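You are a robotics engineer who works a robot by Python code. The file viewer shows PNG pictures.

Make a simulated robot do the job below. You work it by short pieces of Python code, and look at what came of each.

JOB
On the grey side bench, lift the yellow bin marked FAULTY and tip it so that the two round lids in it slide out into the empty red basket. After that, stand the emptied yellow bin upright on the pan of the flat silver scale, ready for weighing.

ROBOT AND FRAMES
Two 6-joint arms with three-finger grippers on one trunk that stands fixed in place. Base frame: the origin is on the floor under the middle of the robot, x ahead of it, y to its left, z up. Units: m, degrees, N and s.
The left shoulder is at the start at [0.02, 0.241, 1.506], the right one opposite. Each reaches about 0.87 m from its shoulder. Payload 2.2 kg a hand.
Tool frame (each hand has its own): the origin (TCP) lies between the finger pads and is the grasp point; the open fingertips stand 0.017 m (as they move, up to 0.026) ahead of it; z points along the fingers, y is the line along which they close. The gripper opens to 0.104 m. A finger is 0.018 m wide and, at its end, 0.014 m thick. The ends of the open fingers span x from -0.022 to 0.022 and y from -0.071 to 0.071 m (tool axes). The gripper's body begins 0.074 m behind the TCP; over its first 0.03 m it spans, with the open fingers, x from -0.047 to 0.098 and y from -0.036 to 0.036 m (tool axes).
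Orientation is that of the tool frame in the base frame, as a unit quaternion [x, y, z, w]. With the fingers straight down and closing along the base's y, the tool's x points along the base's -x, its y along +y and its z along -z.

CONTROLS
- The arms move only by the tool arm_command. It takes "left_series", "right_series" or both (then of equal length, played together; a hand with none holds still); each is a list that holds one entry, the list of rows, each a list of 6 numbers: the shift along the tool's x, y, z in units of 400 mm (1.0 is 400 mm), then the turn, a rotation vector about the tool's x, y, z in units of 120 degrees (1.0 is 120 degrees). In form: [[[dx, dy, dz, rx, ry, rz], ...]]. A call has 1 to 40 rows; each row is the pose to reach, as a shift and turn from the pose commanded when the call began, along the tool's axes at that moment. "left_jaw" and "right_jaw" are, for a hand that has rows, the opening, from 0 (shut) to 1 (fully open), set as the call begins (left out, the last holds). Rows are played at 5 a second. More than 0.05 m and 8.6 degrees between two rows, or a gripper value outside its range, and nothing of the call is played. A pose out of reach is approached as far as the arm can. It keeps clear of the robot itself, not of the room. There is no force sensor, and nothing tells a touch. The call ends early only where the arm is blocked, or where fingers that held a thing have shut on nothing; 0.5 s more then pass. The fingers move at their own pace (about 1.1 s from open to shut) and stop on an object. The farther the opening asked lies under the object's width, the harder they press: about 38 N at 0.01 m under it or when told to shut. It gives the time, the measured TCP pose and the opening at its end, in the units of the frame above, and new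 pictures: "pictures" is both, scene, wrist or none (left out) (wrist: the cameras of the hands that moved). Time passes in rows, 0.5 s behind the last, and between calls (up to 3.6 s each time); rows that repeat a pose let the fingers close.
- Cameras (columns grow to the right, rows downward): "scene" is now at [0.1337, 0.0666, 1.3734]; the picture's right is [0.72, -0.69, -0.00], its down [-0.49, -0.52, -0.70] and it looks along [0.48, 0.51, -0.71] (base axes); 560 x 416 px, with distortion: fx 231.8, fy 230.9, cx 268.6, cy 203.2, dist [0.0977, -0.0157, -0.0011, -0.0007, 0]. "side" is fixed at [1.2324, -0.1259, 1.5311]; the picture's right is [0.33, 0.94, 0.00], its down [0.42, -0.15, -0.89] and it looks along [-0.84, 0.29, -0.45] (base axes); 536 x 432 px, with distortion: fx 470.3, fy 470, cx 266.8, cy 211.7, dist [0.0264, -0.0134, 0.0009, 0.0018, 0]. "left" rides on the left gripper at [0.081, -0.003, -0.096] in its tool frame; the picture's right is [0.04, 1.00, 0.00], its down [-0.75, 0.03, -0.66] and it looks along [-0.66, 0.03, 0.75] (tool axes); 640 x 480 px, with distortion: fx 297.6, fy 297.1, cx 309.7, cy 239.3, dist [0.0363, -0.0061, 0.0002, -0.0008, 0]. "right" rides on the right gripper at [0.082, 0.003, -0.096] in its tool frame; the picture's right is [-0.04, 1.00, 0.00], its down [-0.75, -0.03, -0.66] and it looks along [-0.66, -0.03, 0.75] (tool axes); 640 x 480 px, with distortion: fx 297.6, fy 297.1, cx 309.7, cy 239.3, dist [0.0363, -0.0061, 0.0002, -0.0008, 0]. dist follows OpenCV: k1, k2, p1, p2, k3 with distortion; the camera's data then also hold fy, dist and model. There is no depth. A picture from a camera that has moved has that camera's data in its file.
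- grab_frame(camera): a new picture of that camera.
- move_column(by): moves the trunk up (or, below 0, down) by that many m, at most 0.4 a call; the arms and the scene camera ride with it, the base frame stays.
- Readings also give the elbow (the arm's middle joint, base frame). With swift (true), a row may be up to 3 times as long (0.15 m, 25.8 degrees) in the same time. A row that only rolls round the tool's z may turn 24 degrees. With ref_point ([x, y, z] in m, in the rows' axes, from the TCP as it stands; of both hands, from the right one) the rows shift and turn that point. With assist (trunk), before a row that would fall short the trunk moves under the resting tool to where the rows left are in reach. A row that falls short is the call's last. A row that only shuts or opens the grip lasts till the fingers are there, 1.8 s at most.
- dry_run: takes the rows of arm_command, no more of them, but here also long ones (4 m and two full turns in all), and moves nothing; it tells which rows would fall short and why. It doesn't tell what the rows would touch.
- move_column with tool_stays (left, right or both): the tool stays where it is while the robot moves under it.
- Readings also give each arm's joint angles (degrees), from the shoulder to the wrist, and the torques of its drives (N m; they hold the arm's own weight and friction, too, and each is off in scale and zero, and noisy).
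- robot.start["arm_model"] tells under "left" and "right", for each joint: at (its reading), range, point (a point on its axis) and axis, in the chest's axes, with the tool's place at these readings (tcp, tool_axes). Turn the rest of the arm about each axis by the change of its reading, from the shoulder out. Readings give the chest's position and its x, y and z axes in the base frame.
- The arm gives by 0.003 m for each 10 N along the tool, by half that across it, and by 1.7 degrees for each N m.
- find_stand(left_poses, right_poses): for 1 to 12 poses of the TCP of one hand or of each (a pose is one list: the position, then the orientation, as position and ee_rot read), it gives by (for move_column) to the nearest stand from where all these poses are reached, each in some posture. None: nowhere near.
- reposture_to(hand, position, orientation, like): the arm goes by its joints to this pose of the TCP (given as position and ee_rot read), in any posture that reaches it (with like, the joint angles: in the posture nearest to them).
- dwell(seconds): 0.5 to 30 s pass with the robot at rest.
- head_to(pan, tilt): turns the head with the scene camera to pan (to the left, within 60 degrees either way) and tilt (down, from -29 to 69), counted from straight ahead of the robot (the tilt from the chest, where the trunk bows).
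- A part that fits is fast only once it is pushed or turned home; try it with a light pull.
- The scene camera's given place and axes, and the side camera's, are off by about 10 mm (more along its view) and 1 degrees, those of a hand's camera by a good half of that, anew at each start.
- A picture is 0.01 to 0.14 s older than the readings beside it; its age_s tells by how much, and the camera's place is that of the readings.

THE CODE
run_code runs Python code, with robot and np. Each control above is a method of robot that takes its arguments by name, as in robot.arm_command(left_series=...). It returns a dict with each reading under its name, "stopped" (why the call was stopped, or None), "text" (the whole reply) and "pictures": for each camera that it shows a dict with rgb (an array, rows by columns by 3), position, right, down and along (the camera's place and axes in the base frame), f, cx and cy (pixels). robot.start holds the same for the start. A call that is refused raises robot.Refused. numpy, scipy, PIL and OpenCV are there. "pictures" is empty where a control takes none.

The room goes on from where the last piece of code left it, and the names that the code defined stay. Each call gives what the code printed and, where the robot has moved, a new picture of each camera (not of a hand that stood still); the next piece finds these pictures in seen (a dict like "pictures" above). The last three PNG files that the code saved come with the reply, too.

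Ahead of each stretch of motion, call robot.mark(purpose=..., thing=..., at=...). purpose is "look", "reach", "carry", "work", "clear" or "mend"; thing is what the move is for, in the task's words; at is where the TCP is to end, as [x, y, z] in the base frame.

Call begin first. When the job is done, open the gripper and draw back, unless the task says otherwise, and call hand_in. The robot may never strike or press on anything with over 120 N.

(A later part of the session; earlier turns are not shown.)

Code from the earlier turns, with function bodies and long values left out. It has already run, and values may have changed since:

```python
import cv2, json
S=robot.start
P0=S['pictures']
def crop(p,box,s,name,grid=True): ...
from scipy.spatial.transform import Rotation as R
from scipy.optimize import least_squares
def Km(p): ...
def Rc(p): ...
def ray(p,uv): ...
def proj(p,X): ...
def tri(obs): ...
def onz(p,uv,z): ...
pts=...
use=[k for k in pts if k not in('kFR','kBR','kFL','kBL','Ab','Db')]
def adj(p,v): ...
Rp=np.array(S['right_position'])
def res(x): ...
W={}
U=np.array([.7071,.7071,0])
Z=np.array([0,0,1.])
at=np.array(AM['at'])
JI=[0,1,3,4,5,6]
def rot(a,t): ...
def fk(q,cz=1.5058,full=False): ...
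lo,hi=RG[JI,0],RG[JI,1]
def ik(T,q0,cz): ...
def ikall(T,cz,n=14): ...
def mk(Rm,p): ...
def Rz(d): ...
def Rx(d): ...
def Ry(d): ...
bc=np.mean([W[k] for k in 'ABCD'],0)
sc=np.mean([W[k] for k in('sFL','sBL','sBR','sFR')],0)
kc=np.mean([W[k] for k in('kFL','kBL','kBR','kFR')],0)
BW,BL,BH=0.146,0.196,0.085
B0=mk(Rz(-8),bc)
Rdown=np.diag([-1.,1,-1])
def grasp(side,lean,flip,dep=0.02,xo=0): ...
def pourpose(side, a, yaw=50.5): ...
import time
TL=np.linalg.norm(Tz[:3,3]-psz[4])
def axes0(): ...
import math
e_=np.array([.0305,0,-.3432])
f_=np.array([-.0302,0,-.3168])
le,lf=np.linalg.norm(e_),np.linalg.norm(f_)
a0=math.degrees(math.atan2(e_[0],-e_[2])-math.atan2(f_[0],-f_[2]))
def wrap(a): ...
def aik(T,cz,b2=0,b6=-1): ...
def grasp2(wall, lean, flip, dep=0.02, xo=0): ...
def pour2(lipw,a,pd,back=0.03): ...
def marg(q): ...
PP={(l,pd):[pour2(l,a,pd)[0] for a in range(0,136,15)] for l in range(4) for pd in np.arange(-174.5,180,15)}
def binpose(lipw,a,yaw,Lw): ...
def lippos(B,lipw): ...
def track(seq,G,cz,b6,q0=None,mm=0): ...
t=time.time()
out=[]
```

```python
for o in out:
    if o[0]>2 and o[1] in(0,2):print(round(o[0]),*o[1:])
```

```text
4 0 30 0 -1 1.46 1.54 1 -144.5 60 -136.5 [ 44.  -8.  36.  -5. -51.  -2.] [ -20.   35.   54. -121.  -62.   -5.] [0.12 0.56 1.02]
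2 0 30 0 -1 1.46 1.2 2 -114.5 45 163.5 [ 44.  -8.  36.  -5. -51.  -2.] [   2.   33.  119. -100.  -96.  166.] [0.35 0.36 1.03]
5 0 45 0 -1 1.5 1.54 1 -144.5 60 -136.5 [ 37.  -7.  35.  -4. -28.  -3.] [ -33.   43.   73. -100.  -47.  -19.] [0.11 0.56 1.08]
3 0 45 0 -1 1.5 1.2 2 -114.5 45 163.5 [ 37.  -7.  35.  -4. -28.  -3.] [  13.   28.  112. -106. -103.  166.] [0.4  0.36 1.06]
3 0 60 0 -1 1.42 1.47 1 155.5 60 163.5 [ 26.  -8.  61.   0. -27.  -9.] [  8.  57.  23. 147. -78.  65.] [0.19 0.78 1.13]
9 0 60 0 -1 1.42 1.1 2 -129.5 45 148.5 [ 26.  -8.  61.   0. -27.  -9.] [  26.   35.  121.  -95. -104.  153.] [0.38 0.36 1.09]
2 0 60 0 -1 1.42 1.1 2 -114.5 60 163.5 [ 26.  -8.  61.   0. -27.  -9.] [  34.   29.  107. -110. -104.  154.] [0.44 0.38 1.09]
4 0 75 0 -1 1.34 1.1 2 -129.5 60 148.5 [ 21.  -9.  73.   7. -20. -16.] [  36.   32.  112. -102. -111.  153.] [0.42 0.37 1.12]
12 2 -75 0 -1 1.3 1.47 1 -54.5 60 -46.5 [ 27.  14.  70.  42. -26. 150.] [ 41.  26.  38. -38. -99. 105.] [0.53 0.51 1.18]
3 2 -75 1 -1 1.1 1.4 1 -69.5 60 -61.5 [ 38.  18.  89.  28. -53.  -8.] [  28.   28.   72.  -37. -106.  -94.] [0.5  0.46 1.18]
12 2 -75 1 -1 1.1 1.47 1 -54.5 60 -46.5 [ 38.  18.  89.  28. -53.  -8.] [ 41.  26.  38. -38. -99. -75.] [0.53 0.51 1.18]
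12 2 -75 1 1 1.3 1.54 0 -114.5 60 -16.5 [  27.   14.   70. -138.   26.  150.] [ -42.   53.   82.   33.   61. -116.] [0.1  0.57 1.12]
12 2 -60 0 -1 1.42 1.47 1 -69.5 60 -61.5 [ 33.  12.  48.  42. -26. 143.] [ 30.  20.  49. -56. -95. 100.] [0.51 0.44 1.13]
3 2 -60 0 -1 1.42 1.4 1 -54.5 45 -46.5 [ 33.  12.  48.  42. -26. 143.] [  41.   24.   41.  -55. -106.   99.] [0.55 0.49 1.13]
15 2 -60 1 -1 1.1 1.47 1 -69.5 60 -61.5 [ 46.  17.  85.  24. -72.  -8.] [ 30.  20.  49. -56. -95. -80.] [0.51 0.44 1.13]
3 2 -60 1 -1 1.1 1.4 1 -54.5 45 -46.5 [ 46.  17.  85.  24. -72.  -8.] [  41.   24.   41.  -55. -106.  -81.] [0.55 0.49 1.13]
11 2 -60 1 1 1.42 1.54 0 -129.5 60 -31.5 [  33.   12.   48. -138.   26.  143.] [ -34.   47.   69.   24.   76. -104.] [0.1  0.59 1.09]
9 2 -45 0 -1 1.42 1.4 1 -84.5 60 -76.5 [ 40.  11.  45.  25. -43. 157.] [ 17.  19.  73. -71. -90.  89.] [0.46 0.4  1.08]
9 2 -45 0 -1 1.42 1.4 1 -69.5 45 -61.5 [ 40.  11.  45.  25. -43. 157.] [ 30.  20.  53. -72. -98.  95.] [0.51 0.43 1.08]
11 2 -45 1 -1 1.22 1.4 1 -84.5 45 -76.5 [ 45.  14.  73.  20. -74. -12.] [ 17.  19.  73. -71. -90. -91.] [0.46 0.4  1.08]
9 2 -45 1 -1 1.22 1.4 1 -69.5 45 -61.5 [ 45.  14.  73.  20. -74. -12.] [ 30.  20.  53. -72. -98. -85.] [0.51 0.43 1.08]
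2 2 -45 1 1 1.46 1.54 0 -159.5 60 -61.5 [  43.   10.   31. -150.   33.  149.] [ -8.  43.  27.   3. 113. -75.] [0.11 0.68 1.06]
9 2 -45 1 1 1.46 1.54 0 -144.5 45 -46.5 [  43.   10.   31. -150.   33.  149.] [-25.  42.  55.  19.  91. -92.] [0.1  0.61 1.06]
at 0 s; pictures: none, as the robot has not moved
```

```python
def mmap(wall,lean,flip,l,cz,b6=-1,yaws=range(-150,61,15)):
    G=grasp2(wall,lean,flip);print('wall',wall,'lean',lean,'flip',flip,'lip',l,'cz',cz,'camera up' if (G[2,0]>0) else 'camera under')
    print('     '+''.join('%7d'%y for y in yaws))
    for a in(0,20,40,60,80,100,120,135):
        row=''
        for y in yaws:
            q=aik(pour2(l,a,y+90*l-90)[0]@G,cz,0,b6)
            if q is None:row+='      .';continue
            mm=np.r_[np.minimum(q-lo,hi-q)];mm[1]=min(mm[1],90-q[1]);mm[2]=min(mm[2],q[2]-15)
            row+='%5d/%d'%(mm.min(),JI[mm.argmin()]+1)
        print('%4d '%a+row)
mmap(0,30,0,1,1.54);mmap(2,-30,1,1,1.50);mmap(3,-25,1,1,1.54);mmap(2,-40,1,0,1.54,1);mmap(2,-40,1,0,1.54,-1);mmap(0,45,1,2,1.54,-1,range(0,121,15));mmap(3,-20,0,2,1.5,-1,range(0,181,15));mmap(3,20,1,0,1.54,-1);mmap(3,25,0,0,1.54,-1)
```

```text
.      .
 135    33/4   43/1   44/1   35/6   23/6   12/6    1/6      .      .      .      .      .      .      .      .
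wall 2 lean -30 flip 1 lip 1 cz 1.5 camera under
        -150   -135   -120   -105    -90    -75    -60    -45    -30    -15      0     15     30     45     60
   0       .      .      .      .      .      .      .      .   19/2      .      .      .      .      .      .
  20    -3/7    1/7      .      .      .      .    3/4   26/2   14/2      .      .      .      .      .      .
  40    11/7   21/7   25/6   26/6   26/6   26/6   24/6   23/6   24/6   16/2      .      .      .      .      .
  60    28/7   37/7   35/6   31/6   27/6   23/6   19/6   15/6   10/6    6/6    2/6    2/6    7/6   12/2      .
  80    38/2   45/4   44/6   36/6   29/6   24/6   20/6   17/6      .      .      .      .      .  -10/6   -7/6
 100    40/4   44/4   52/4   42/6   34/6   27/6   14/4      .      .      .      .      .      .      .      .
 120    42/1   47/2   43/2   40/2   34/6   12/4      .      .      .      .      .      .      .      .      .
 135    43/5   42/2   38/2   37/2   14/4      .      .      .      .      .      .      .      .      .      .
wall 3 lean -25 flip 1 lip 1 cz 1.54 camera under
        -150   -135   -120   -105    -90    -75    -60    -45    -30    -15      0     15     30     45     60
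   0       .      .      .      .   20/4   19/2      .      .      .      .      .      .   21/6    5/6   -4/6
  20       .   18/4   30/2   23/2   12/2      .      .      .      .      .      .   11/2    3/6   -7/6  -11/6
  40    28/2   23/2   16/2    4/2      .      .      .      .    6/2    7/6   -5/6  -15/6  -21/6  -23/6  -21/6
  60   -10/5   14/2   10/2   10/2   16/2   23/2   23/6    9/6   -2/6  -13/6  -23/6  -30/6  -34/6  -35/6  -32/6
  80    25/2   26/2   29/2   35/2   41/2   33/6   21/6    9/6   -1/6  -10/6  -18/6  -21/6      .      .      .
 100    28/5   34/1   36/1   42/1   46/6   35/6   23/6   12/6    2/6      .      .      .      .      .      .
 120    14/5   28/5   41/5   45/6   39/6   30/6   20/6    9/6      .      .      .      .      .      .      .
 135     3/5   15/5   24/5   30/6   27/6   20/6      .      .      .      .      .      .      .      .      .
wall 2 lean -40 flip 1 lip 0 cz 1.54 camera under
        -150   -135   -120   -105    -90    -75    -60    -45    -30    -15      0     15     30     45     60
   0       .      .      .      .      .      .      .      .      .      .      .   23/2    1/1      .      .
  20    -7/6      .      .      .      .      .      .      .      .   14/4   15/2      .      .      .      .
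  40   -10/6      .      .      .      .      .    0/4   26/4   20/2      .      .      .      .      .      .
  60       .      .      .    2/4   20/4   30/2   23/2   12/2      .      .      .      .      .      .   -9/5
  80       .      .      .    5/4   30/4   25/2   17/2    5/2      .      .   12/2   15/5   12/7    5/7    1/6
 100       .      .      .      .   22/6   29/2   26/2   21/1   21/1   26/1   14/7    1/7   -6/7   -5/7   -4/7
 120       .      .      .      .      .   22/6   33/1   28/1   29/1   29/7   12/7    0/7   -7/7   -2/7   -2/7
 135       .      .      .      .      .      .   18/6   32/6   36/1   32/7   16/7    3/7   -5/7   -5/7      .
wall 2 lean -40 flip 1 lip 0 cz 1.54 camera under
        -150   -135   -120   -105    -90    -75    -60    -45    -30    -15      0     15     30     45     60
   0       .      .      .      .      .      .      .      .      .      .      .   23/2    1/1      .      .
  20    -7/6      .      .      .      .      .      .      .      .   14/4   15/2      .      .      .      .
  40   -10/6      .      .      .      .      .    0/4   26/4   20/2      .      .      .      .      .      .
  60       .      .      .   -7/7    4/7   10/7   10/7    1/7      .      .      .      .      .      .    3/6
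  80       .      .      .    5/4    4/7  -11/5   17/2    5/2      .      .   12/2   26/2   24/6   12/6    1/6
 100       .      .      .      .   -3/5   -2/5   25/5   21/1   21/1   26/1   35/1   41/6   31/6   20/6    9/6
 120       .      .      .      .      .   -4/5   13/5   28/1   29/1   34/1   41/1   44/6   34/6   24/6   12/6
 135       .      .      .      .      .      .    2/5   13/5   23/5   31/5   38/5   39/2   31/6   20/6      .
wall 0 lean 45 flip 1 lip 2 cz 1.54 camera up
           0     15     30     45     60     75     90    105    120
   0    24/7   25/7   32/7   39/2   38/2   40/2      .      .      .
  20       .   23/4   29/4   38/4   48/6   45/6   43/6   24/4      .
  40       .      .   23/2   31/4   38/4   47/4   47/6   42/6   38/6
  60       .      .      .   11/2   30/2   38/4   44/4   45/6   37/6
  80     0/5      .      .      .   19/2   32/2   39/4   43/4   37/6
 100    -4/5   -2/5   23/5   19/1   21/1   27/1   35/1   43/4   35/6
 120       .      .    8/5   31/5   27/1   28/1   33/1   38/6   29/6
 135       .      .      .   23/5   36/1   34/1   34/6   28/6   20/6
wall 3 lean -20 flip 0 lip 2 cz 1.5 camera up
           0     15     30     45     60     75     90    105    120    135    150    165    180
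   0    17/6    3/6   -2/6   -4/6   -3/6    0/6    7/6      .      .      .      .      .      .
  20       .   20/2   18/6   11/6    9/6   10/6   12/6   15/6   19/6   23/4   12/4    5/4   10/4
  40       .      .      .   14/2   25/2   31/2   36/2   35/6   34/6   33/6   32/6   30/6   27/6
  60       .      .      .      .      .      .   12/2   23/2   30/2   35/2   38/2   33/6   26/6
  80    10/6   19/2   -3/5      .      .      .      .   20/2   31/2   40/2   46/6   36/6   27/6
 100       .   -4/6   12/5   -9/5    0/5    8/7    5/7   29/1   38/1   43/4   49/4   41/6   31/6
 120       .      .      .   -2/5   -9/5    7/5   -1/7    9/7   32/7   47/1   43/2   41/2   30/6
 135       .      .      .      .  -15/5    0/5    6/7   -4/7   13/7   29/7   39/2   33/6   18/4
wall 3 lean 20 flip 1 lip 0 cz 1.54 camera up
        -150   -135   -120   -105    -90    -75    -60    -45    -30    -15      0     15     30     45     60
   0    15/6   21/6      .      .      .      .      .      .      .      .      .   24/2    6/2      .      .
  20    17/6   20/6   25/6   15/4      .      .      .    1/4   21/4   27/2   17/2      .      .      .      .
  40    26/6   31/6   36/6   39/2   36/2   33/2   29/2   24/2   18/2    9/2      .      .      .      .      .
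  60    30/6   36/2   33/2   29/2   24/2   19/2   14/2    7/2      .      .   10/2   18/2   14/6    3/6   -6/6
  80       .   11/4   30/4   22/5    0/5    7/7   17/2   19/2   24/2   31/2   25/6   12/6    0/6   -9/6  -17/6
 100       .      .      .   -1/5    0/5   -2/7   21/7   30/1   35/1   39/6   26/6   13/6    2/6   -7/6  -13/6
 120       .      .      .      .   -3/5    7/7    2/7   24/7   40/7   37/6   25/6   13/6    2/6   -5/6      .
 135       .      .      .      .      .    4/4   -5/7    9/7   25/7   28/6   18/6    8/6      .      .      .
wall 3 lean 25 flip 0 lip 0 cz 1.54 camera under
        -150   -135   -120   -105    -90    -75    -60    -45    -30    -15      0     15     30     45     60
   0    15/6   19/4      .      .      .      .      .      .      .      .      .   18/4   13/2      .      .
  20    15/6   18/6   23/6      .      .      .      .      .      .   24/7   20/2      .      .      .      .
  40    23/6   27/6   32/6   34/7   21/7    6/7   -5/7   13/7   21/2   12/2      .      .      .      .      .
  60    30/6   36/2   33/2   30/2   19/7   -7/7   15/2    8/2      .      .      .   10/2   18/2   10/6    0/6
  80       .   20/4   32/2   27/2   17/5   17/2   12/2   13/2   19/2   26/2   26/6   13/6    1/6   -8/6  -16/6
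 100       .      .      .    0/5    1/5   29/2   26/1   28/1   33/1   38/6   25/6   12/6    1/6   -7/6  -14/6
 120       .      .      .      .    0/5   30/5   33/1   34/1   38/1   38/6   26/6   14/6    2/6   -5/6      .
 135       .      .      .      .      .   16/5   37/5   43/1   40/6   32/6   21/6   10/6    0/6      .      .
at 0 s; pictures: none, as the robot has not moved
```

```python
G=grasp2(0,45,1,0.018,-0.008)
def yawed(T,d):return mk(Rz(d)@T[:3,:3],T[:3,3])
Tg=B0@G
for cz in(1.47,1.5058,1.52):
    for d in(0,4,6,7,8):print(cz,d,aik(yawed(Tg,d),cz))
for d in(8,10,12,14):
    Tp=yawed(Tg,d);Tp[:3,3]+=Rz(-8)@[-0.06,0,0.11];print('pre',d,Tp[:3,3],aik(Tp,1.5058))
mmap(0,45,1,2,1.5058,-1,range(40,91,5));mmap(0,45,1,2,1.548,-1,range(40,91,5))
qp=aik(Tp,1.5058);q0=at[JI]
for s in np.linspace(0,1,11):
    T,ps=fk(q0+(qp-q0)*s,full=True);print(round(s,1),T[:3,3],ps[4],ps[2])
Bs=mk(Rz(45),sc+0.017*U+[0,0,BH])
for cz in(1.40,1.44,1.47,1.5058):print(cz,aik(Bs@G,cz),aik(mk(np.eye(3),[0,0,.08])@Bs@G,cz))
```

```text
1.47 0 [ 31.8226  -7.9198  50.5021  -3.3918 -37.7086 175.2457]
1.47 4 [  31.8282   -8.9663   50.2515   -9.7317  -37.4951 -177.1175]
1.47 6 [  31.9158   -9.4818   49.9752  -12.9184  -37.4945 -173.255 ]
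1.47 7 [  31.9811   -9.7368   49.7988  -14.5103  -37.5216 -171.3158]
1.47 8 [  32.0611   -9.9898   49.5965  -16.0992  -37.5671 -169.3727]
1.5058 0 [ 35.0142  -7.3676  38.3736  -3.3594 -28.7532 176.0314]
1.5058 4 [  35.0823   -8.3404   38.0278  -11.3107  -28.6179 -174.3002]
1.5058 6 [  35.2315   -8.8195   37.6441  -15.3055  -28.6787 -169.4135]
1.5058 7 [  35.336    -9.0566   37.3976  -17.2981  -28.7415 -166.9635]
1.5058 8 [  35.461    -9.2918   37.1136  -19.284   -28.8257 -164.5113]
1.52 0 [ 37.3604  -7.1445  31.4289  -3.5185 -24.1434 176.623 ]
1.52 4 [  37.4895   -8.0871   30.9741  -12.8309  -24.0463 -172.1292]
1.52 6 [  37.7047   -8.551    30.464   -17.5158  -24.1312 -166.4345]
1.52 7 [  37.8526   -8.7805   30.1333  -19.8543  -24.2064 -163.5765]
1.52 8 [  38.0289   -9.0079   29.749   -22.1865  -24.3027 -160.7132]
pre 8 [0.6241 0.1497 1.0868] [  18.931   -12.7454   83.0429  -13.6433  -57.1569 -178.1773]
pre 10 [0.6241 0.1497 1.0868] [  18.9934  -13.4415   82.752   -16.1151  -57.0362 -175.6637]
pre 12 [0.6241 0.1497 1.0868] [  19.0923  -14.122    82.4004  -18.5836  -56.9636 -173.1178]
pre 14 [0.6241 0.1497 1.0868] [  19.2282  -14.7847   81.9881  -21.0431  -56.9424 -170.5405]
wall 0 lean 45 flip 1 lip 2 cz 1.5058 camera up
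          40     45     50     55     60     65     70     75     80     85     90
   0    37/7   40/2   40/2   40/2   39/6   39/6   38/6   38/6   39/6   29/4   17/4
  20    30/4   33/4   37/4   41/4   42/6   41/6   40/6   40/6   39/6   39/6   38/6
  40    25/4   27/4   29/4   31/4   34/4   37/4   40/4   43/4   46/6   44/6   42/6
  60       .      .      .    7/2   18/2   25/2   30/2   33/4   35/4   37/4   40/4
  80       .      .      .      .      .      .   12/2   20/2   26/2   31/2   33/4
 100     0/1      .    0/1    4/1    8/1   12/1   16/1   20/1   24/1   28/1   32/1
 120    26/1   23/1   21/1   20/1   19/1   20/1   21/1   22/1   24/1   27/1   29/1
 135    21/7   29/7   33/1   31/1   29/1   29/1   28/1   29/1   30/1   31/1   33/1
wall 0 lean 45 flip 1 lip 2 cz 1.548 camera up
          40     45     50     55     60     65     70     75     80     85     90
   0    39/2   38/2   38/2   38/2   38/2   38/2   39/2   38/4   28/4   15/4      .
  20    35/4   39/4   43/4   46/4   47/2   47/2   46/2   46/6   45/6   45/6   44/6
  40    30/4   32/4   34/4   37/4   39/4   42/4   45/4   48/4   52/6   50/6   48/6
  60     8/2   16/2   22/2   27/2   32/2   35/2   37/4   39/4   41/4   43/4   45/4
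  80     7/2   11/2   15/2   19/2   23/2   27/2   30/2   34/2   37/2   39/4   40/4
 100    23/1   22/1   21/1   22/1   23/1   24/1   26/1   28/1   31/1   33/1   36/1
 120    21/5   28/5   31/1   29/1   28/1   28/1   29/1   29/1   31/1   32/1   34/1
 135    13/5   21/5   27/5   33/5   37/6   37/1   36/1   36/1   36/1   35/6   34/6
0.0 [0.4005 0.4198 1.3493] [0.4003 0.4198 1.5615] [0.1345 0.4804 1.7258]
0.1 [0.4223 0.4701 1.3342] [0.3869 0.4748 1.5434] [0.0992 0.5359 1.6653]
0.2 [0.4409 0.5126 1.3069] [0.3735 0.5181 1.508 ] [0.0704 0.5711 1.5896]
0.3 [0.4581 0.5421 1.268 ] [0.364  0.5447 1.4582] [0.0515 0.5837 1.5048]
0.4 [0.4758 0.5538 1.2201] [0.3616 0.5507 1.3989] [0.0446 0.5727 1.418 ]
0.5 [0.4961 0.5433 1.1679] [0.3681 0.5334 1.3369] [0.0499 0.539  1.3365]
0.6 [0.5201 0.508  1.1177] [0.3838 0.4918 1.2796] [0.0658 0.4848 1.2674]
0.7 [0.5475 0.4474 1.0773] [0.4067 0.427  1.2348] [0.0892 0.4139 1.2163]
0.8 [0.5765 0.3639 1.0546] [0.4332 0.3422 1.2096] [0.1159 0.3311 1.1875]
0.9 [0.6037 0.2623 1.0564] [0.4581 0.2423 1.2094] [0.1409 0.2421 1.1831]
1.0 [0.6242 0.1496 1.0871] [0.475  0.1339 1.2371] [0.1591 0.153  1.2028]
1.4 [  38.9619    4.1954   54.8569  -29.5888  -61.8672 -130.0472] [  40.5037    4.6486   66.6055  -26.5497  -73.4525 -137.1055]
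1.44 [  39.9679    3.9423   45.8556  -32.4183  -55.062  -125.1091] [  39.2665    4.433    61.5214  -27.7698  -67.9134 -133.879 ]
1.47 [  42.2175    3.7438   36.2619  -35.9214  -49.0048 -119.822 ] [  38.9357    4.2564   56.7005  -29.062   -63.4357 -131.0815]
1.5058 None [  39.419     4.0336   49.4041  -31.2514  -57.5942 -127.045 ]
at 0 s; pictures: none, as the robot has not moved
```

```python
def q7(q):return [float(q[0]),float(q[1]),0.0]+[float(x) for x in q[2:]]
def quat(T):return [float(x) for x in R.from_matrix(T[:3,:3]).as_quat()]
def pos(T):return [round(float(x),4) for x in T[:3,3]]
def cur(r):return mk(R.from_quat(r['left_ee_rot']).as_matrix(),r['left_position'])
def show(r):
    for k in('stopped','clock','left_position','left_ee_rot','left_opening','left_joint angles','left_joint torques','chest position','trunk travel left (down, up)'):print(k,r.get(k))
Tp=yawed(Tg,19);Tp[:3,3]=[0.625,0.165,1.125]
qp=aik(Tp,1.5058);print(qp)
robot.mark(purpose='reach',thing='yellow bin marked FAULTY',at=pos(Tg))
try:
    r=robot.reposture_to(hand='left',position=pos(Tp),orientation=quat(Tp),like=q7(qp));print(r['text'])
except robot.Refused as e:print('refused',e)
```

```text
[  20.8045  -15.4048   86.6239  -24.5053  -63.4851 -167.2646]
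refused it found no way there; nothing moved
at 0 s; pictures: scene, side
```

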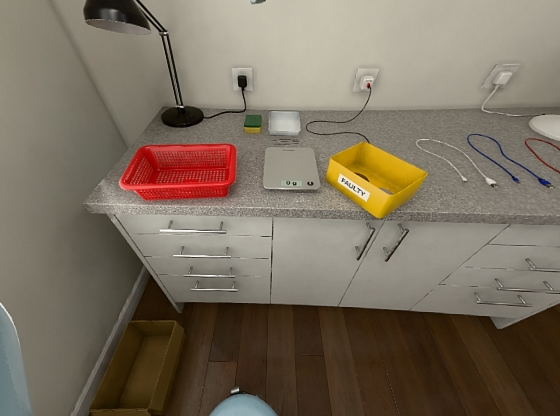

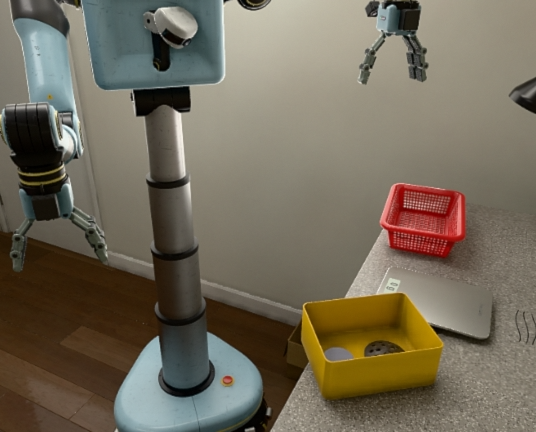

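```python
def dev(q1):
    P=np.array([fk(q0+(q1-q0)*s)[:3,3] for s in np.linspace(0,1,41)]);a,b=P[0],P[-1];d=(b-a)/np.linalg.norm(b-a)
    tt=np.clip((P-a)@d,0,np.linalg.norm(b-a));return np.linalg.norm(P-a-np.outer(tt,d),axis=1).max(),min(a[2],b[2])-P[:,2].min()
print(dev(qp))
for p,d in(([.625,.165,1.17],24),([.62,.22,1.16],24),([.61,.26,1.16],26),([.60,.30,1.17],30),([.58,.34,1.18],35),([.56,.38,1.19],40)):
    T=yawed(Tg,d);T[:3,3]=p;q=aik(T,1.5058);print(p,d,q,dev(q))
```

```text
(np.float64(0.2221384606992771), np.float64(0.042903733629072294))
[0.625, 0.165, 1.17] 24 [  23.5314  -18.275    90.1333  -30.2162  -70.1849 -164.4776] (np.float64(0.21789745230554156), np.float64(0.05981113017966999))
[0.62, 0.22, 1.16] 24 [  21.9821   -9.9742   92.9341  -21.662   -71.2775 -165.2243] (np.float64(0.1960347476499282), np.float64(0.03671845910794436))
[0.61, 0.26, 1.16] 26 [  20.626    -4.5127   95.7556  -17.5489  -73.1262 -163.6513] (np.float64(0.18001681188498295), np.float64(0.025700039621383564))
[0.6, 0.3, 1.17] 30 [  20.2663    0.5773   98.4291  -15.2652  -76.3969 -160.154 ] (np.float64(0.1663383113037496), np.float64(0.0192746152818164))
[0.58, 0.34, 1.18] 35 [  18.7228    5.9132  102.4138  -13.4604  -80.3558 -155.5221] (np.float64(0.14982226115025607), np.float64(0.013899122449503976))
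[0.56, 0.38, 1.19] 40 [  17.3157   12.059   105.5937  -10.9021  -84.0723 -150.2578] (np.float64(0.13394489653860178), np.float64(0.009065178130855722))
at 0 s; pictures: none, as the robot has not moved
```

```python
Tp=yawed(Tg,23);Tp[:3,3]=[0.62,0.235,1.145]
qp=aik(Tp,1.5058);print(qp,dev(qp))
robot.mark(purpose='reach',thing='yellow bin marked FAULTY',at=pos(Tg))
try:
    r=robot.reposture_to(hand='left',position=pos(Tp),orientation=quat(Tp),like=q7(qp));print(r['text'])
except robot.Refused as e:print('refused',e)
```

```text
[  21.0356   -7.0268   91.9839  -18.21    -69.3214 -165.5067] (np.float64(0.19311570281410434), np.float64(0.027671438858158037))
clock: 4.9
left_position: [0.6195, 0.2341, 1.1454]
left_ee_rot: [0.917, 0.121, 0.377, -0.05]
left_opening: 0.104
left_joint angles: [21.3, -7.2, 0.0, 91.6, -18.3, -69.4, -165.5]
left_joint torques: [16.48, -1.72, 0.48, 11.57, -0.23, 1.25, 0.03]
left_elbow: [0.1693, 0.1979, 1.1991]
right_position: [0.5158, -0.2423, 1.118]
right_ee_rot: [0.0, 1.0, 0.0, 0.0]
right_opening: 0.104
right_joint angles: [29.4, 0.0, 0.0, 85.8, 0.0, -115.1, 0.0]
right_joint torques: [19.81, 0.19, -0.24, 8.46, 0.11, -0.07, -0.09]
right_elbow: [0.2169, -0.2418, 1.22]
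trunk travel left (down, up): [-0.698, 0.044]
chest position: [-0.0004, 0.0, 1.5065]
chest axes: [[1.0, 0.0, -0.0009], [0.0, 1.0, 0.0], [0.0009, 0.0, 1.0]]
head pan, tilt: [46.4, 45.3]
at 5 s; pictures: scene, left, side
```

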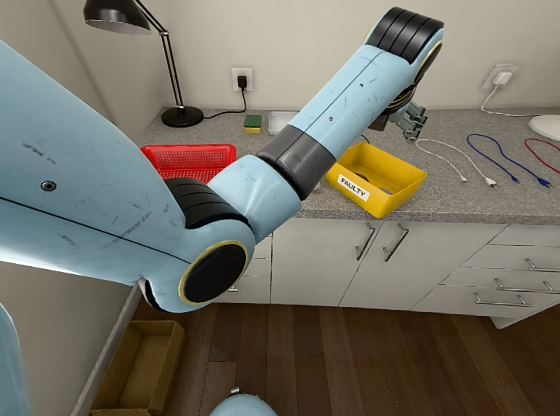

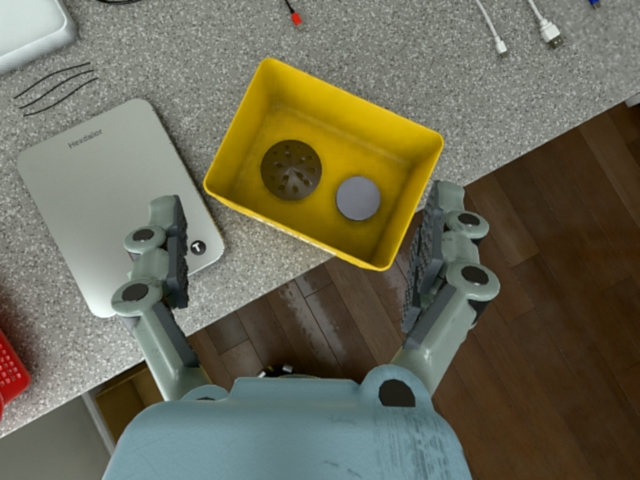

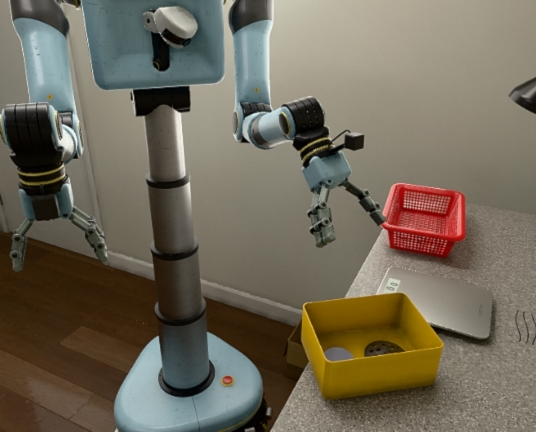

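```python
P1=dict(seen);r1=r
print({a:b for a,b in P1['left'].items() if a!='rgb'}, r['left_ee_rot'])
crop(P1['left'],(190,45,460,285),4,'a.png')
crop(P1['left'],(0,85,240,330),4,'b.png')
crop(P1['side'],(290,140,400,260),8,'c.png')
for k in ['A','B','C','D','btn','logo','sBL','sBR','sFR','sFL','wplug']:print(k,proj(P1['left'],W[k]))
```

```text
{'position': array([0.6094, 0.2349, 1.2709]), 'right': array([ 0.2846, -0.9582,  0.0274]), 'down': array([-0.9562, -0.2858, -0.0641]), 'along': array([ 0.0693, -0.0079, -0.9975]), 'f': 297.6, 'cx': 309.7, 'cy': 239.3, 'fy': 297.1, 'dist': array([ 0.0363, -0.0061,  0.0002, -0.0008,  0.    ]), 'model': 'radial', 'age_s': 0.049} [0.917, 0.121, 0.377, -0.05]
A [[203.3061 186.9063]]
B [[266.9405  50.1493]]
C [[455.6716 135.457 ]]
D [[392.78   275.8421]]
btn [[198.0734 248.2617]]
logo [[ 80.2905 136.6919]]
sBL [[  4.3935 154.499 ]]
sBR [[143.1837  88.2998]]
sFR [[229.3064 253.8835]]
sFL [[ 95.7295 326.5789]]
wplug [[509.6504  45.9695]]
at 5 s; pictures: a.png, b.png, c.png
```

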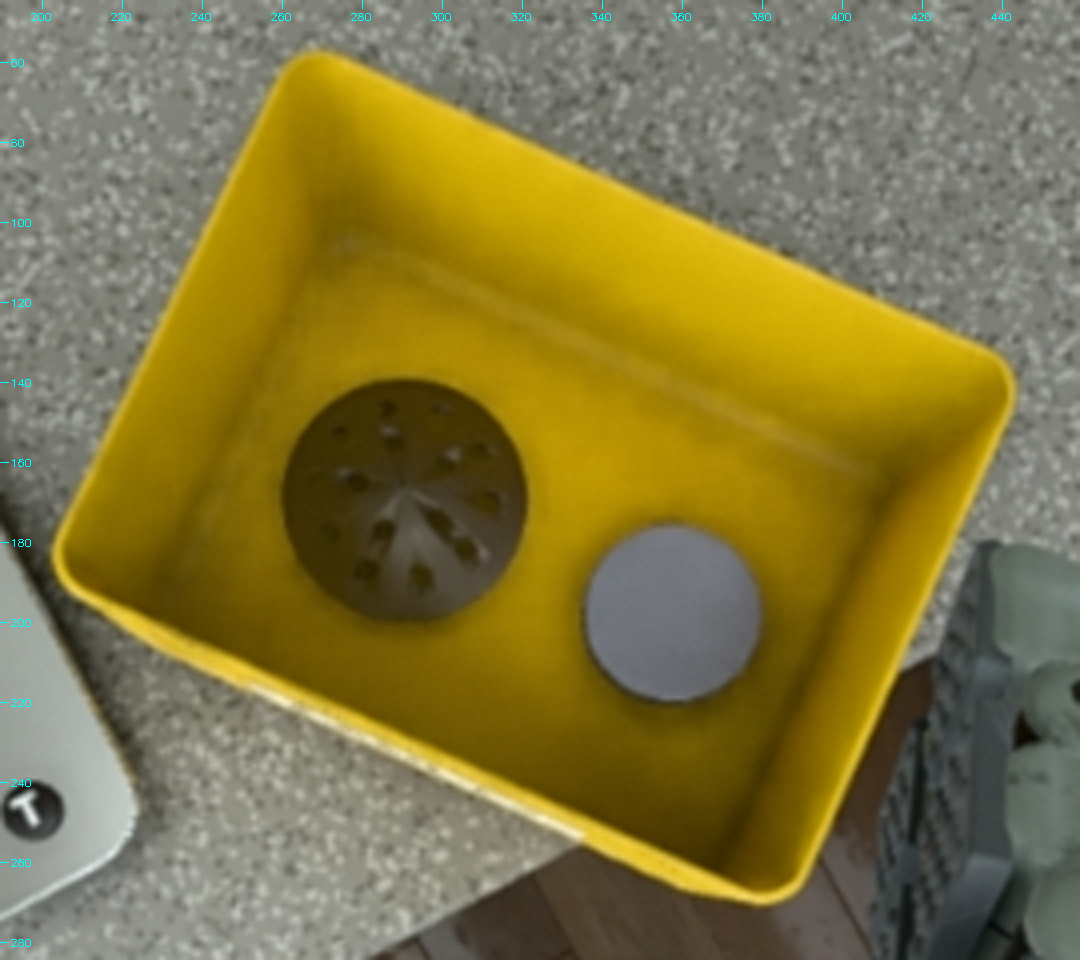

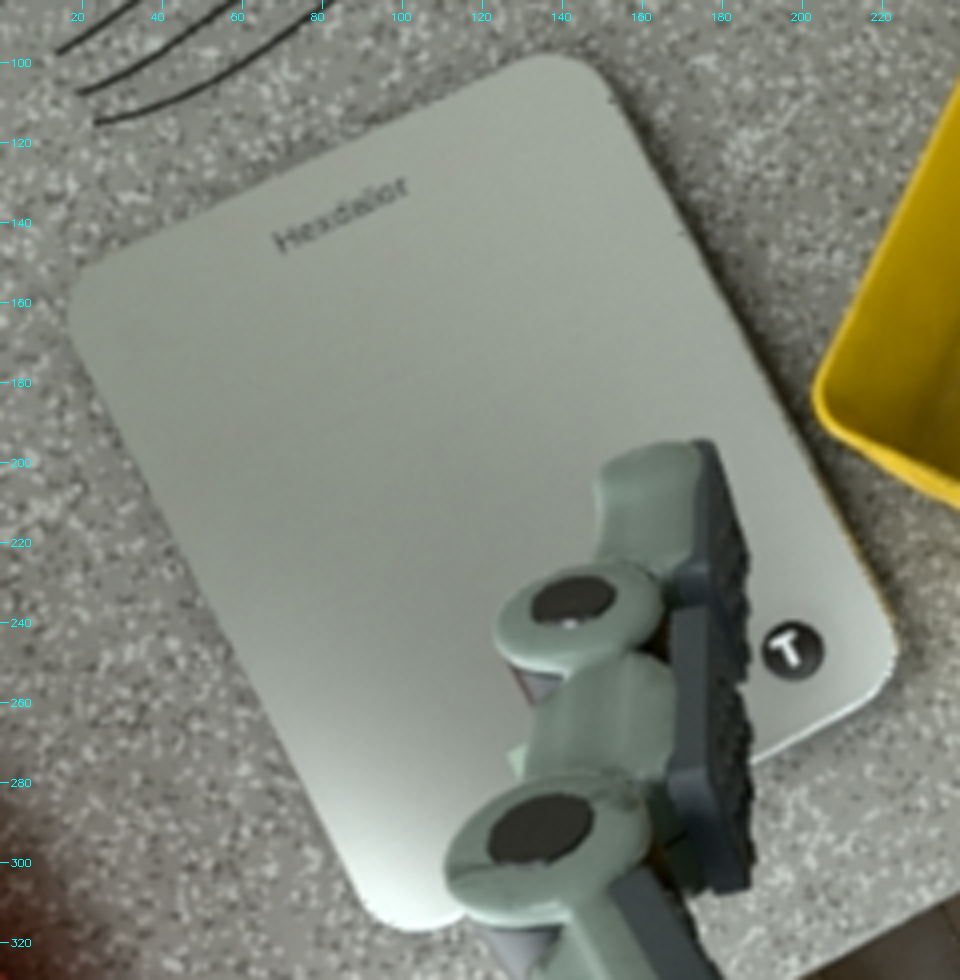

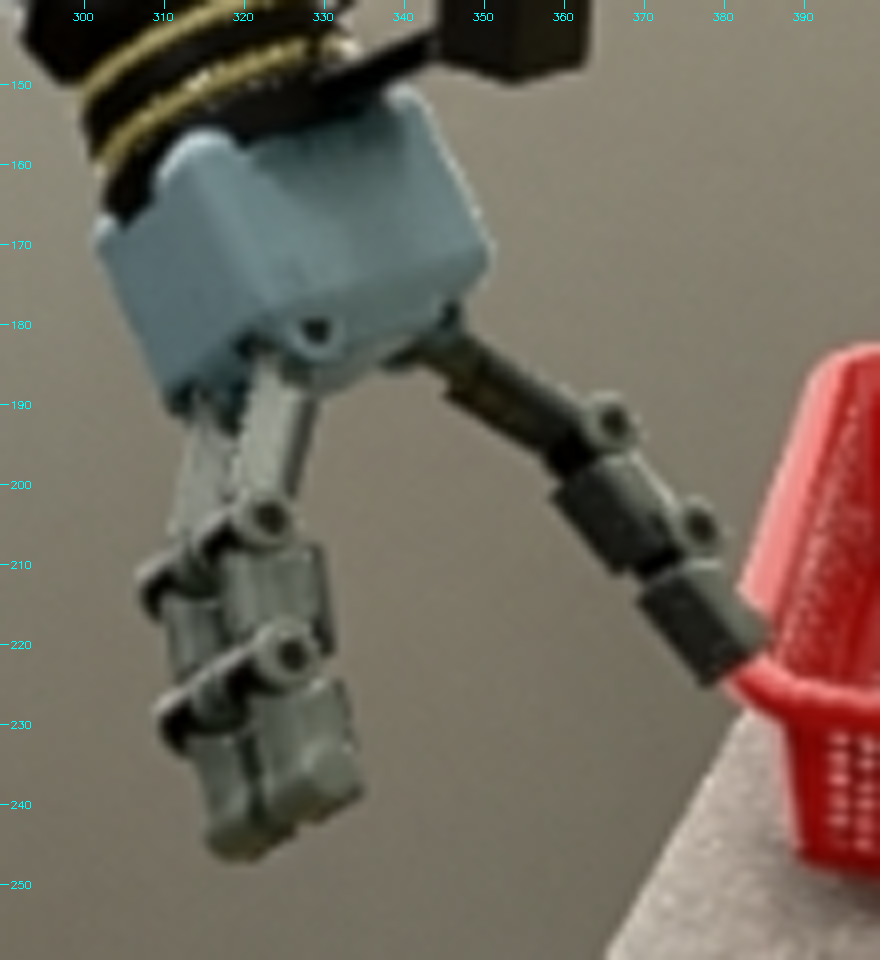

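```python
from scipy.spatial import ConvexHull
def ycont(p,box,excl=()):
    x0,y0,x1,y1=box;s=4
    im=cv2.resize(np.ascontiguousarray(p['rgb'][y0:y1,x0:x1]),None,fx=s,fy=s,interpolation=cv2.INTER_CUBIC).astype(float)
    sat=(im[...,0]-im[...,2])/(im[...,0]+10);m=((sat>0.52)&(im[...,1]>0.62*im[...,0])&(im[...,0]>95)).astype(np.uint8)
    m=cv2.morphologyEx(m,cv2.MORPH_OPEN,np.ones((5,5),np.uint8))
    c=max(cv2.findContours(m,cv2.RETR_EXTERNAL,cv2.CHAIN_APPROX_NONE)[0],key=cv2.contourArea)[:,0]
    c=(c+.5)/s-.5+[x0,y0];c=c[::max(1,len(c)//60)]
    for e in excl:c=c[~((c[:,0]>e[0])&(c[:,0]<e[2])&(c[:,1]>e[1])&(c[:,1]<e[3]))]
    return c
def rrect(w,l,rad,z,n=5):
    o=[]
    for k,(sx,sy) in enumerate(((1,1),(-1,1),(-1,-1),(1,-1))):
        for a in np.radians(np.linspace(90*k,90*k+90,n)):o.append([sx*(w/2-rad)+rad*np.cos(a),sy*(l/2-rad)+rad*np.sin(a),z])
    return np.array(o)
def binpts(w,l,h,rad,dr):return np.r_[rrect(w,l,rad,0),rrect(w-2*dr,l-2*dr,rad,-h)]
def hulld(p,X,c):
    H=ConvexHull(proj(p,X));return (c@H.equations[:,:2].T+H.equations[:,2]).max(1)
def tf(T,X):return np.asarray(X)@T[:3,:3].T+T[:3,3]
CT={'scene':ycont(P0['scene'],(315,130,440,230)),'side':ycont(P0['side'],(295,280,455,410),[(290,318,309,366)]),'left':ycont(P0['left'],(145,160,280,275),[(100,193,190,260)]),'left1':ycont(P1['left'],(190,45,460,285),[(422,175,445,215)]),'right':ycont(P0['right'],(560,185,640,330),[(636,0,650,480)])}
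pts2={k:dict(v) for k,v in pts.items() if k in use and k not in 'ABCD'}
pts2['btn']['left1']=(197.7,247);pts2['logo']['left1']=(85,138);pts2['wplug']['left1']=(500.5,46)
pts2['rp2']=dict(left=(267,270),left1=(296,18.5))
pts2['w1']=dict(left=(391,205),left1=(24,115));pts2['w3']=dict(left=(396.5,211.5),left1=(14,97.5))
pts2['glid']=dict(left=(197.5,209),left1=(357.7,197.5))
for k in('sFL','sBL','sBR','sFR'):pass
u2=list(pts2);TL0,TL1=cur(S),cur(r1)
def hand(p,T,v):return adj(p,np.r_[T[:3,:3]@v[:3],T[:3,:3]@v[3:]])
def camset(x):
    return dict(scene=adj(P0['scene'],x[0:6]),side=adj(P0['side'],x[6:12]),left=hand(P0['left'],TL0,x[12:18]),left1=hand(P1['left'],TL1,x[12:18]),right=adj(P0['right'],x[18:24]))
def res2(x):
    C=camset(x);r=[]
    for i in range(4):
        s=1 if i<2 else .55;v=x[6*i:6*i+6];r+=list(v[:3]/(0.007*s))+list(v[3:]/(np.radians(.65)*s))
    b=x[24:33];Xb=tf(mk(Rz(np.degrees(b[3])),b[:3]),binpts(*b[4:]))
    for c in CT:r+=list(hulld(C[c],Xb,CT[c])/1.2)
    f=x[33:38]
    for Xt,uh,us in(([f[0]+.013,f[1],f[2]],(468.5,218.5),(326,221)),([f[0],-f[1],f[2]],(142.5,234.5),(377,205)),([f[0]+.013,f[3],f[4]],(474.5,275.5),(323.3,204.3)),([f[0],-f[3],f[4]],(134.5,291.7),(366.3,192))):
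        Xw=tf(TL1,Xt);r+=list((proj(C['left1'],Xw)[0]-uh)/1.)+list((proj(C['side'],Xw)[0]-us)/.7)
    TR=mk(Rdown,Rp)
    for Xt,us in(([-f[0]-.013,f[1],f[2]],(99.7,246)),([-f[0],-f[1],f[2]],(14.5,255.2)),([-f[0]-.013,f[3],f[4]],(90.7,231.7)),([-f[0],-f[3],f[4]],(17,238.2))):
        r+=list((proj(C['side'],tf(TR,Xt))[0]-us)/.7)
    X=x[38:].reshape(-1,3)
    for k,XX in zip(u2,X):
        for c,uv in pts2[k].items(): r+=list((proj(C[c],XX)[0]-uv)/0.7)
    z=np.array([X[u2.index(k),2] for k in['disp','btn','sFL','sBL','sBR','sFR','logo']]); r+=list((z-z.mean())/0.001)
    return np.array(r)
C_=camset(np.zeros(24))
x0=np.r_[np.zeros(24),bc,np.radians(-8),.146,.196,.085,.01,.002,.01,.06,-.01,.055,-.036,np.array([tri([(C_[c],uv) for c,uv in pts2[k].items()])[0] for k in u2]).ravel()]
s2=least_squares(res2,x0,loss='soft_l1',x_scale=0.01,max_nfev=40);x=s2.x
print(s2.cost,len(s2.fun));CA=camset(x);HV=x[12:18].copy();SV=x[0:6].copy()
for i in range(4):print(x[6*i:6*i+3],np.degrees(x[6*i+3:6*i+6]))
print('bin',x[24:27],np.degrees(x[27]),x[28:33],'pins',x[33:38])
W2=dict(zip(u2,x[38:].reshape(-1,3)))
for k in ['disp','btn','sFL','sBL','sBR','sFR','logo','wplug','rp2','w1','w3','glid']:print(k,W2[k])
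for k in('kFR','kBR','kFL','kBL'):W2[k]=tri([(CA[c],uv) for c,uv in pts[k].items()])[0];print(k,W2[k])
BP=binpts(*x[28:33]);B0=mk(Rz(np.degrees(x[27])),x[24:27])
for c in CT:print(c,np.round(np.percentile(hulld(CA[c],tf(B0,BP),CT[c]),[5,50,95]),2))
```

```text
267.1775591524852 444
[ 0.0107 -0.0048 -0.0019] [-0.3939 -0.0195  0.0834]
[ 0.0193 -0.0105 -0.0045] [ 0.2297 -0.1872  0.3801]
[ 0.0066  0.0048 -0.0064] [ 0.4746 -0.2783  0.2105]
[-0.0007  0.0087  0.0036] [ 0.2842  0.6256 -0.1696]
bin [0.7049 0.2376 0.9938] -7.666250298221052 [0.1469 0.1983 0.0774 0.0072 0.0008] pins [ 0.0084  0.063  -0.0116  0.0535 -0.0402]
disp [0.5475 0.3909 0.9273]
btn [0.5868 0.3526 0.928 ]
sFL [0.4741 0.4319 0.9271]
sBL [0.6268 0.5869 0.9271]
sBR [0.7478 0.4694 0.9267]
sFR [0.5899 0.318  0.9272]
logo [0.6709 0.5159 0.9272]
wplug [0.9399 0.0684 0.9129]
rp2 [0.8942 0.3261 0.9177]
w1 [0.6796 0.6081 0.9079]
w3 [0.696  0.6238 0.91  ]
glid [0.6984 0.189  0.9244]
kFR [0.3891 0.4474 0.9859]
kBR [0.511  0.5956 0.9851]
kFL [0.1772 0.6188 0.9888]
kBL [0.2984 0.7712 0.9874]
scene [-0.53  0.17  1.28]
side [-1.58 -0.83  1.13]
left [-33.64   0.36   0.92]
left1 [-1.29  0.05  1.51]
right [-1.5   0.02  2.35]
at 5 s; pictures: none, as the robot has not moved
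```

```python
from scipy.spatial.transform import Slerp
BW,BL,BH=0.147,0.198,0.082
B0=mk(Rz(-7.7),[0.705,0.237,0.994])
def grasp3(lean,dep,xo,draft):return mk(Rx(draft)@Ry(-lean)@Rdown@Rz(180),[xo,-(BL/2-0.0017),-dep])
G=grasp3(45,0.018,-0.006,1.0);Tg=B0@G
def rows(Tc,Ts):
    o=[]
    for T in Ts:
        D=np.linalg.inv(Tc)@T;o.append([float(v) for v in np.r_[D[:3,3]/0.4,np.degrees(R.from_matrix(D[:3,:3]).as_rotvec())/120]])
    return [o]
def steps(Tc,Ts):
    A=[Tc]+list(Ts);return max(np.linalg.norm(a[:3,3]-b[:3,3]) for a,b in zip(A,A[1:])),max(np.degrees(R.from_matrix(a[:3,:3].T@b[:3,:3]).magnitude()) for a,b in zip(A,A[1:]))
def ss(s):s=np.clip(s,0,1);return s*s*(3-2*s)
def bez(P,s):
    P=[np.array(p,float) for p in P]
    while len(P)>1:P=[a*(1-s)+b*s for a,b in zip(P,P[1:])]
    return P[0]
Tc=Tp.copy();cz=1.5065;path=[];N=12
g=Tg[:3,3]
for i in range(1,N+1):
    s=ss(i/N);p=bez([Tc[:3,3],[0.635,0.15,1.11],g+Rz(-7.7)@[-0.03,0,0.085],g],s)
    j7=-165.5-4*s
    for d in np.arange(2,30,.1):
        T=yawed(Tg,d);T[:3,3]=p;q=aik(T,cz)
        if q[5]<0 and q[5]>=j7:break
    path.append(T);print(p,round(d,1),np.round(q))
print(steps(Tc,path))
print(robot.dry_run(left_series=rows(Tc,path))['text'])
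```

```text
[0.6209 0.2301 1.1429] 22.9 [  21.   -8.   91.  -20.  -69. -165.]
[0.6234 0.2174 1.137 ] 22.1 [  21.  -10.   90.  -21.  -67. -166.]
[0.6275 0.2007 1.1275] 20.8 [  21.  -11.   87.  -23.  -65. -166.]
[0.633  0.1837 1.1146] 19.0 [  22.  -13.   84.  -23.  -62. -166.]
[0.6397 0.169  1.0984] 16.9 [  22.  -13.   80.  -23.  -58. -167.]
[0.6475 0.1578 1.0793] 14.7 [  23.  -13.   75.  -22.  -54. -167.]
[0.6559 0.1504 1.0578] 12.5 [  25.  -12.   69.  -21.  -50. -168.]
[0.6646 0.146  1.0352] 10.4 [  27.  -12.   62.  -19.  -45. -168.]
[0.6727 0.1436 1.0133] 8.5 [  29.  -11.   54.  -18.  -39. -169.]
[0.6795 0.1423 0.9943] 6.8 [  32.  -10.   46.  -17.  -34. -169.]
[0.6843 0.1416 0.981 ] 5.5 [  35.   -9.   39.  -16.  -30. -169.]
[0.686  0.1414 0.976 ] 5.0 [  36.   -9.   35.  -16.  -28. -169.]
(np.float64(0.024561565029737525), np.float64(2.2000000000000015))
left hand would fall short: row 3, 4, 5, 6, 7, 8, 9, 10, 11, 12 (row 3: the arm would meet the robot's body; short by 0.023 m and 1.0 degrees; another posture of the arm reaches the last pose; with assist the robot looks for a place from which the rows are in reach)
at 5 s; pictures: scene, side
```

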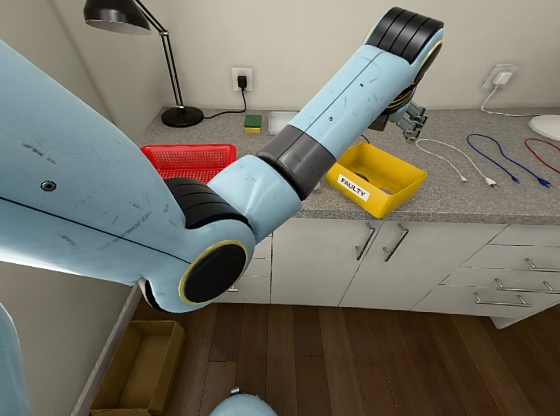

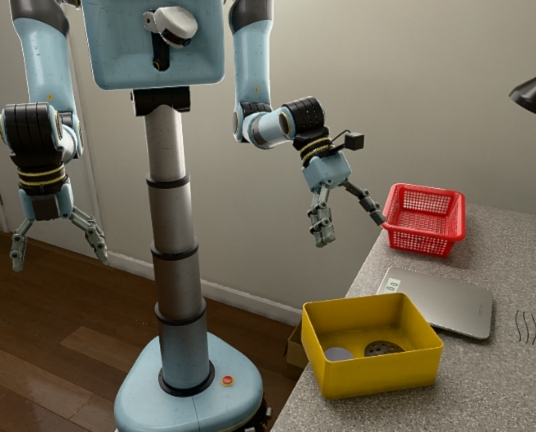

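```python
qc=aik(Tc,cz)
for q1,q4 in((22,85),(28,70),(32,60),(36,40),(42,40),(50,40)):
    qa=np.array([q1,-6,q4,-18,-55,-160.]);qs=[qc+(qa-qc)*s for s in np.linspace(0,1,9)[1:]]
    for k in range(1,21):qs.append(qa+[0,-.5*k,0,0,0,0])
    print(q1,q4,robot.dry_run(left_series=rows(Tc,[fk(q,cz) for q in qs]))['text'][-230:])
```

```text
22 85 24, 25, 26, 27, 28 (row 16: the arm would meet the robot's body; short by 0.005 m and 0.0 degrees; the last pose is in reach with the trunk moved by -0.4 m; with assist the robot looks for a place from which the rows are in reach)
28 70 4, 25, 26, 27, 28 (row 20: the arm would meet the robot's body; short by 0.006 m and 1.0 degrees; the last pose is in reach with the trunk moved by -0.45 m; with assist the robot looks for a place from which the rows are in reach)
32 60 y 0.005 m and 0.0 degrees; no clear posture reaches the last pose from here; it does with the tool turned by [-10.0, 8.0, -8.0] degrees about the base axes; with assist the robot looks for a place from which the rows are in reach)
36 40 rt: row 24, 25, 26, 27, 28 (row 24: the arm would meet the robot's body; short by 0.004 m and 0.0 degrees; no clear posture reaches the last pose from here; with assist the robot looks for a place from which the rows are in reach)
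42 40 0.005 m and 0.0 degrees; no clear posture reaches the last pose from here; it does with the tool turned by [-17.0, -23.0, -9.0] degrees about the base axes; with assist the robot looks for a place from which the rows are in reach)
50 40 every row is in reach
at 5 s; pictures: scene, side
```

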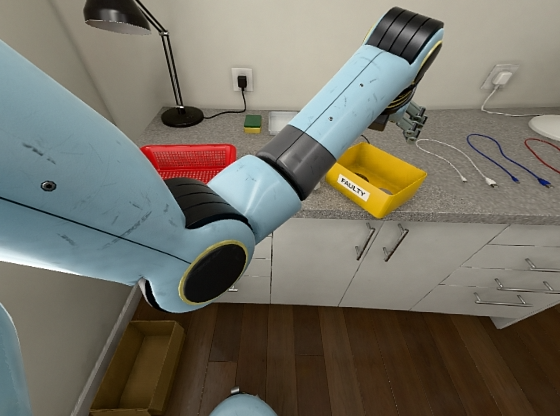

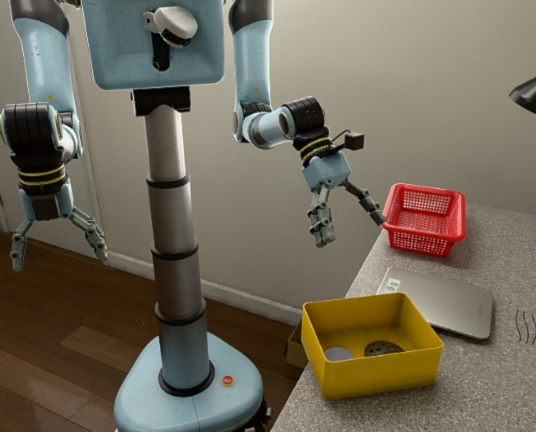

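```python
path=[]
for i in range(1,N+1):
    s=ss(i/N);p=bez([Tc[:3,3],[0.665,0.185,1.115],g+Rz(-7.7)@[-0.003,0,0.08],g],s)
    j7=-165.5-4*min(1,1.6*s)
    for d in np.arange(2,30,.1):
        T=yawed(Tg,d);T[:3,3]=p;q=aik(T,cz)
        if q[5]<0 and q[5]>=j7:break
    path.append(T);print(p,round(d,1),np.round(q,1),'body margin',round(q[1]-np.interp(q[0],[22,28,36],[-9.5,-11.5,-13.5]),1))
print(steps(Tc,path))
print(robot.dry_run(left_series=rows(Tc,path))['text'])
# whole pour, as it would be with the trunk 0.04 higher
kc=np.mean([W2[k] for k in('kFL','kBL','kBR','kFR')],0);print(kc)
Tg1=path[-1];up=mk(np.eye(3),[0,0,-.04])
Bp=pour2(2,0,152)[0]
seq=[path[3],path[6],path[8],Tg1]+[up@mk(Rz(-2.7+64.7*s),(B0[:3,3]+[0,0,.06])*(1-s)+Bp[:3,3]*s)@G for s in(.25,.5,.75,1)]+[up@pour2(2,a,152)[0]@G for a in range(10,146,9)]
for T in seq:print(np.round(aik(T,cz)))
print(robot.dry_run(left_series=rows(Tc,seq))['text'])
```

```text
[0.6226 0.2321 1.1432] 22.8 [  21.5   -7.8   90.7  -19.9  -68.8 -165.5] body margin 1.7
[0.6296 0.224  1.1379] 21.7 [  22.2   -8.3   88.5  -19.9  -67.2 -165.9] body margin 1.2
[0.6392 0.2122 1.1288] 20.1 [  23.3   -9.1   85.   -19.8  -64.7 -166.5] body margin 0.9
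[0.6498 0.1981 1.116 ] 18.0 [  24.6   -9.7   80.5  -19.6  -61.4 -167.2] body margin 0.6
[0.66   0.1834 1.0993] 15.7 [  25.9  -10.3   75.3  -19.2  -57.4 -167.8] body margin 0.5
[0.6688 0.1696 1.0793] 13.2 [  27.2  -10.5   69.4  -18.4  -52.8 -168.7] body margin 0.8
[0.6756 0.1581 1.0569] 10.8 [  28.7  -10.4   63.1  -17.6  -47.8 -169.5] body margin 1.2
[0.6805 0.1497 1.0338] 9.1 [  30.3  -10.3   56.2  -17.3  -42.6 -169.4] body margin 1.8
[0.6835 0.1446 1.0119] 7.6 [  32.1   -9.9   49.3  -17.1  -37.4 -169.3] body margin 2.6
[0.6851 0.1422 0.9934] 6.3 [  34.    -9.4   42.8  -16.7  -32.7 -169.3] body margin 3.6
[0.6858 0.1415 0.9807] 5.4 [  35.6   -9.    37.5  -16.5  -29.1 -169.3] body margin 4.4
[0.686  0.1414 0.976 ] 5.0 [  36.3   -8.8   35.4  -16.3  -27.6 -169.4] body margin 4.7
(np.float64(0.026022922284024086), np.float64(2.5000000000000027))
every row is in reach
[0.3439 0.6082 0.9868]
[  25.  -10.   81.  -20.  -61. -167.]
[  29.  -10.   63.  -18.  -48. -169.]
[  32.  -10.   49.  -17.  -37. -169.]
[  36.   -9.   35.  -16.  -28. -169.]
[  27.   -6.   57.  -24.  -42. -154.]
[  22.   -1.   67.  -29.  -52. -140.]
[  20.    6.   72.  -29.  -62. -128.]
[  19.   15.   73.  -25.  -70. -116.]
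[  15.   19.   83.  -18.  -70. -112.]
[  11.   24.   91.  -11.  -68. -107.]
[  6.  29.  97.  -5. -64. -99.]
[  0.  36. 103.  -1. -58. -87.]
[ -7.  44. 107.  -0. -51. -72.]
[-16.  53. 109.  -7. -42. -50.]
[-26.  61. 110. -24. -37. -19.]
[-36.  67. 109. -47. -38.  14.]
[-42.  68. 106. -65. -43.  39.]
[-44.  64. 101. -81. -47.  58.]
[-45.  61.  97. -92. -53.  73.]
[ -44.   56.   91. -102.  -59.   86.]
[ -40.   50.   83. -111.  -64.   99.]
[ -36.   45.   74. -118.  -71.  112.]
[ -29.   40.   63. -123.  -78.  124.]
[ -21.   35.   49. -127.  -85.  137.]
every row is in reach
at 5 s; pictures: scene, side
```

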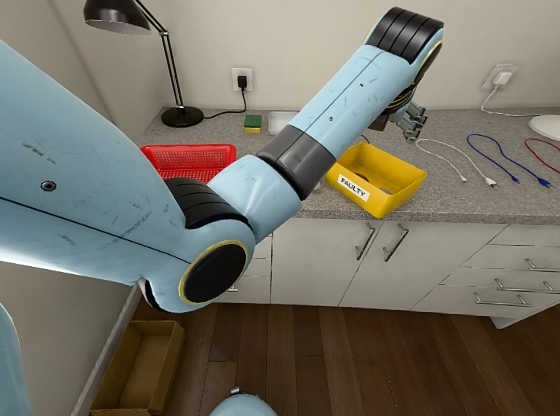

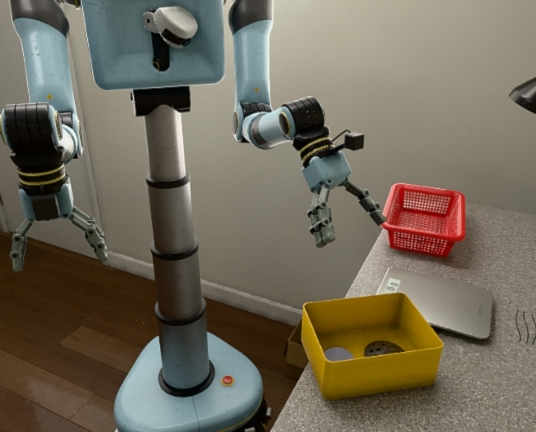

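```python
robot.mark(purpose='reach',thing='yellow bin marked FAULTY',at=pos(path[-1]))
r=robot.arm_command(left_series=rows(Tc,path),left_jaw=0.52);Tc=path[-1];show(r)
print(Tc[:3,3],np.degrees(R.from_matrix(cur(r)[:3,:3]@Tc[:3,:3].T).as_rotvec()))
```

```text
stopped None
clock 7.8
left_position [0.6863, 0.1418, 0.9752]
left_ee_rot [0.924, -0.024, 0.383, -0.002]
left_opening 0.0538
left_joint angles [36.8, -8.9, 0.0, 34.4, -17.6, -27.2, -168.2]
left_joint torques [19.69, -2.3, -0.02, 11.98, 0.03, 1.04, -0.04]
chest position [-0.0004, 0.0, 1.5065]
trunk travel left (down, up) [-0.698, 0.044]
[0.686  0.1414 0.976 ] [ 0.2636 -0.013   0.2478]
at 8 s; pictures: scene, left, side
```

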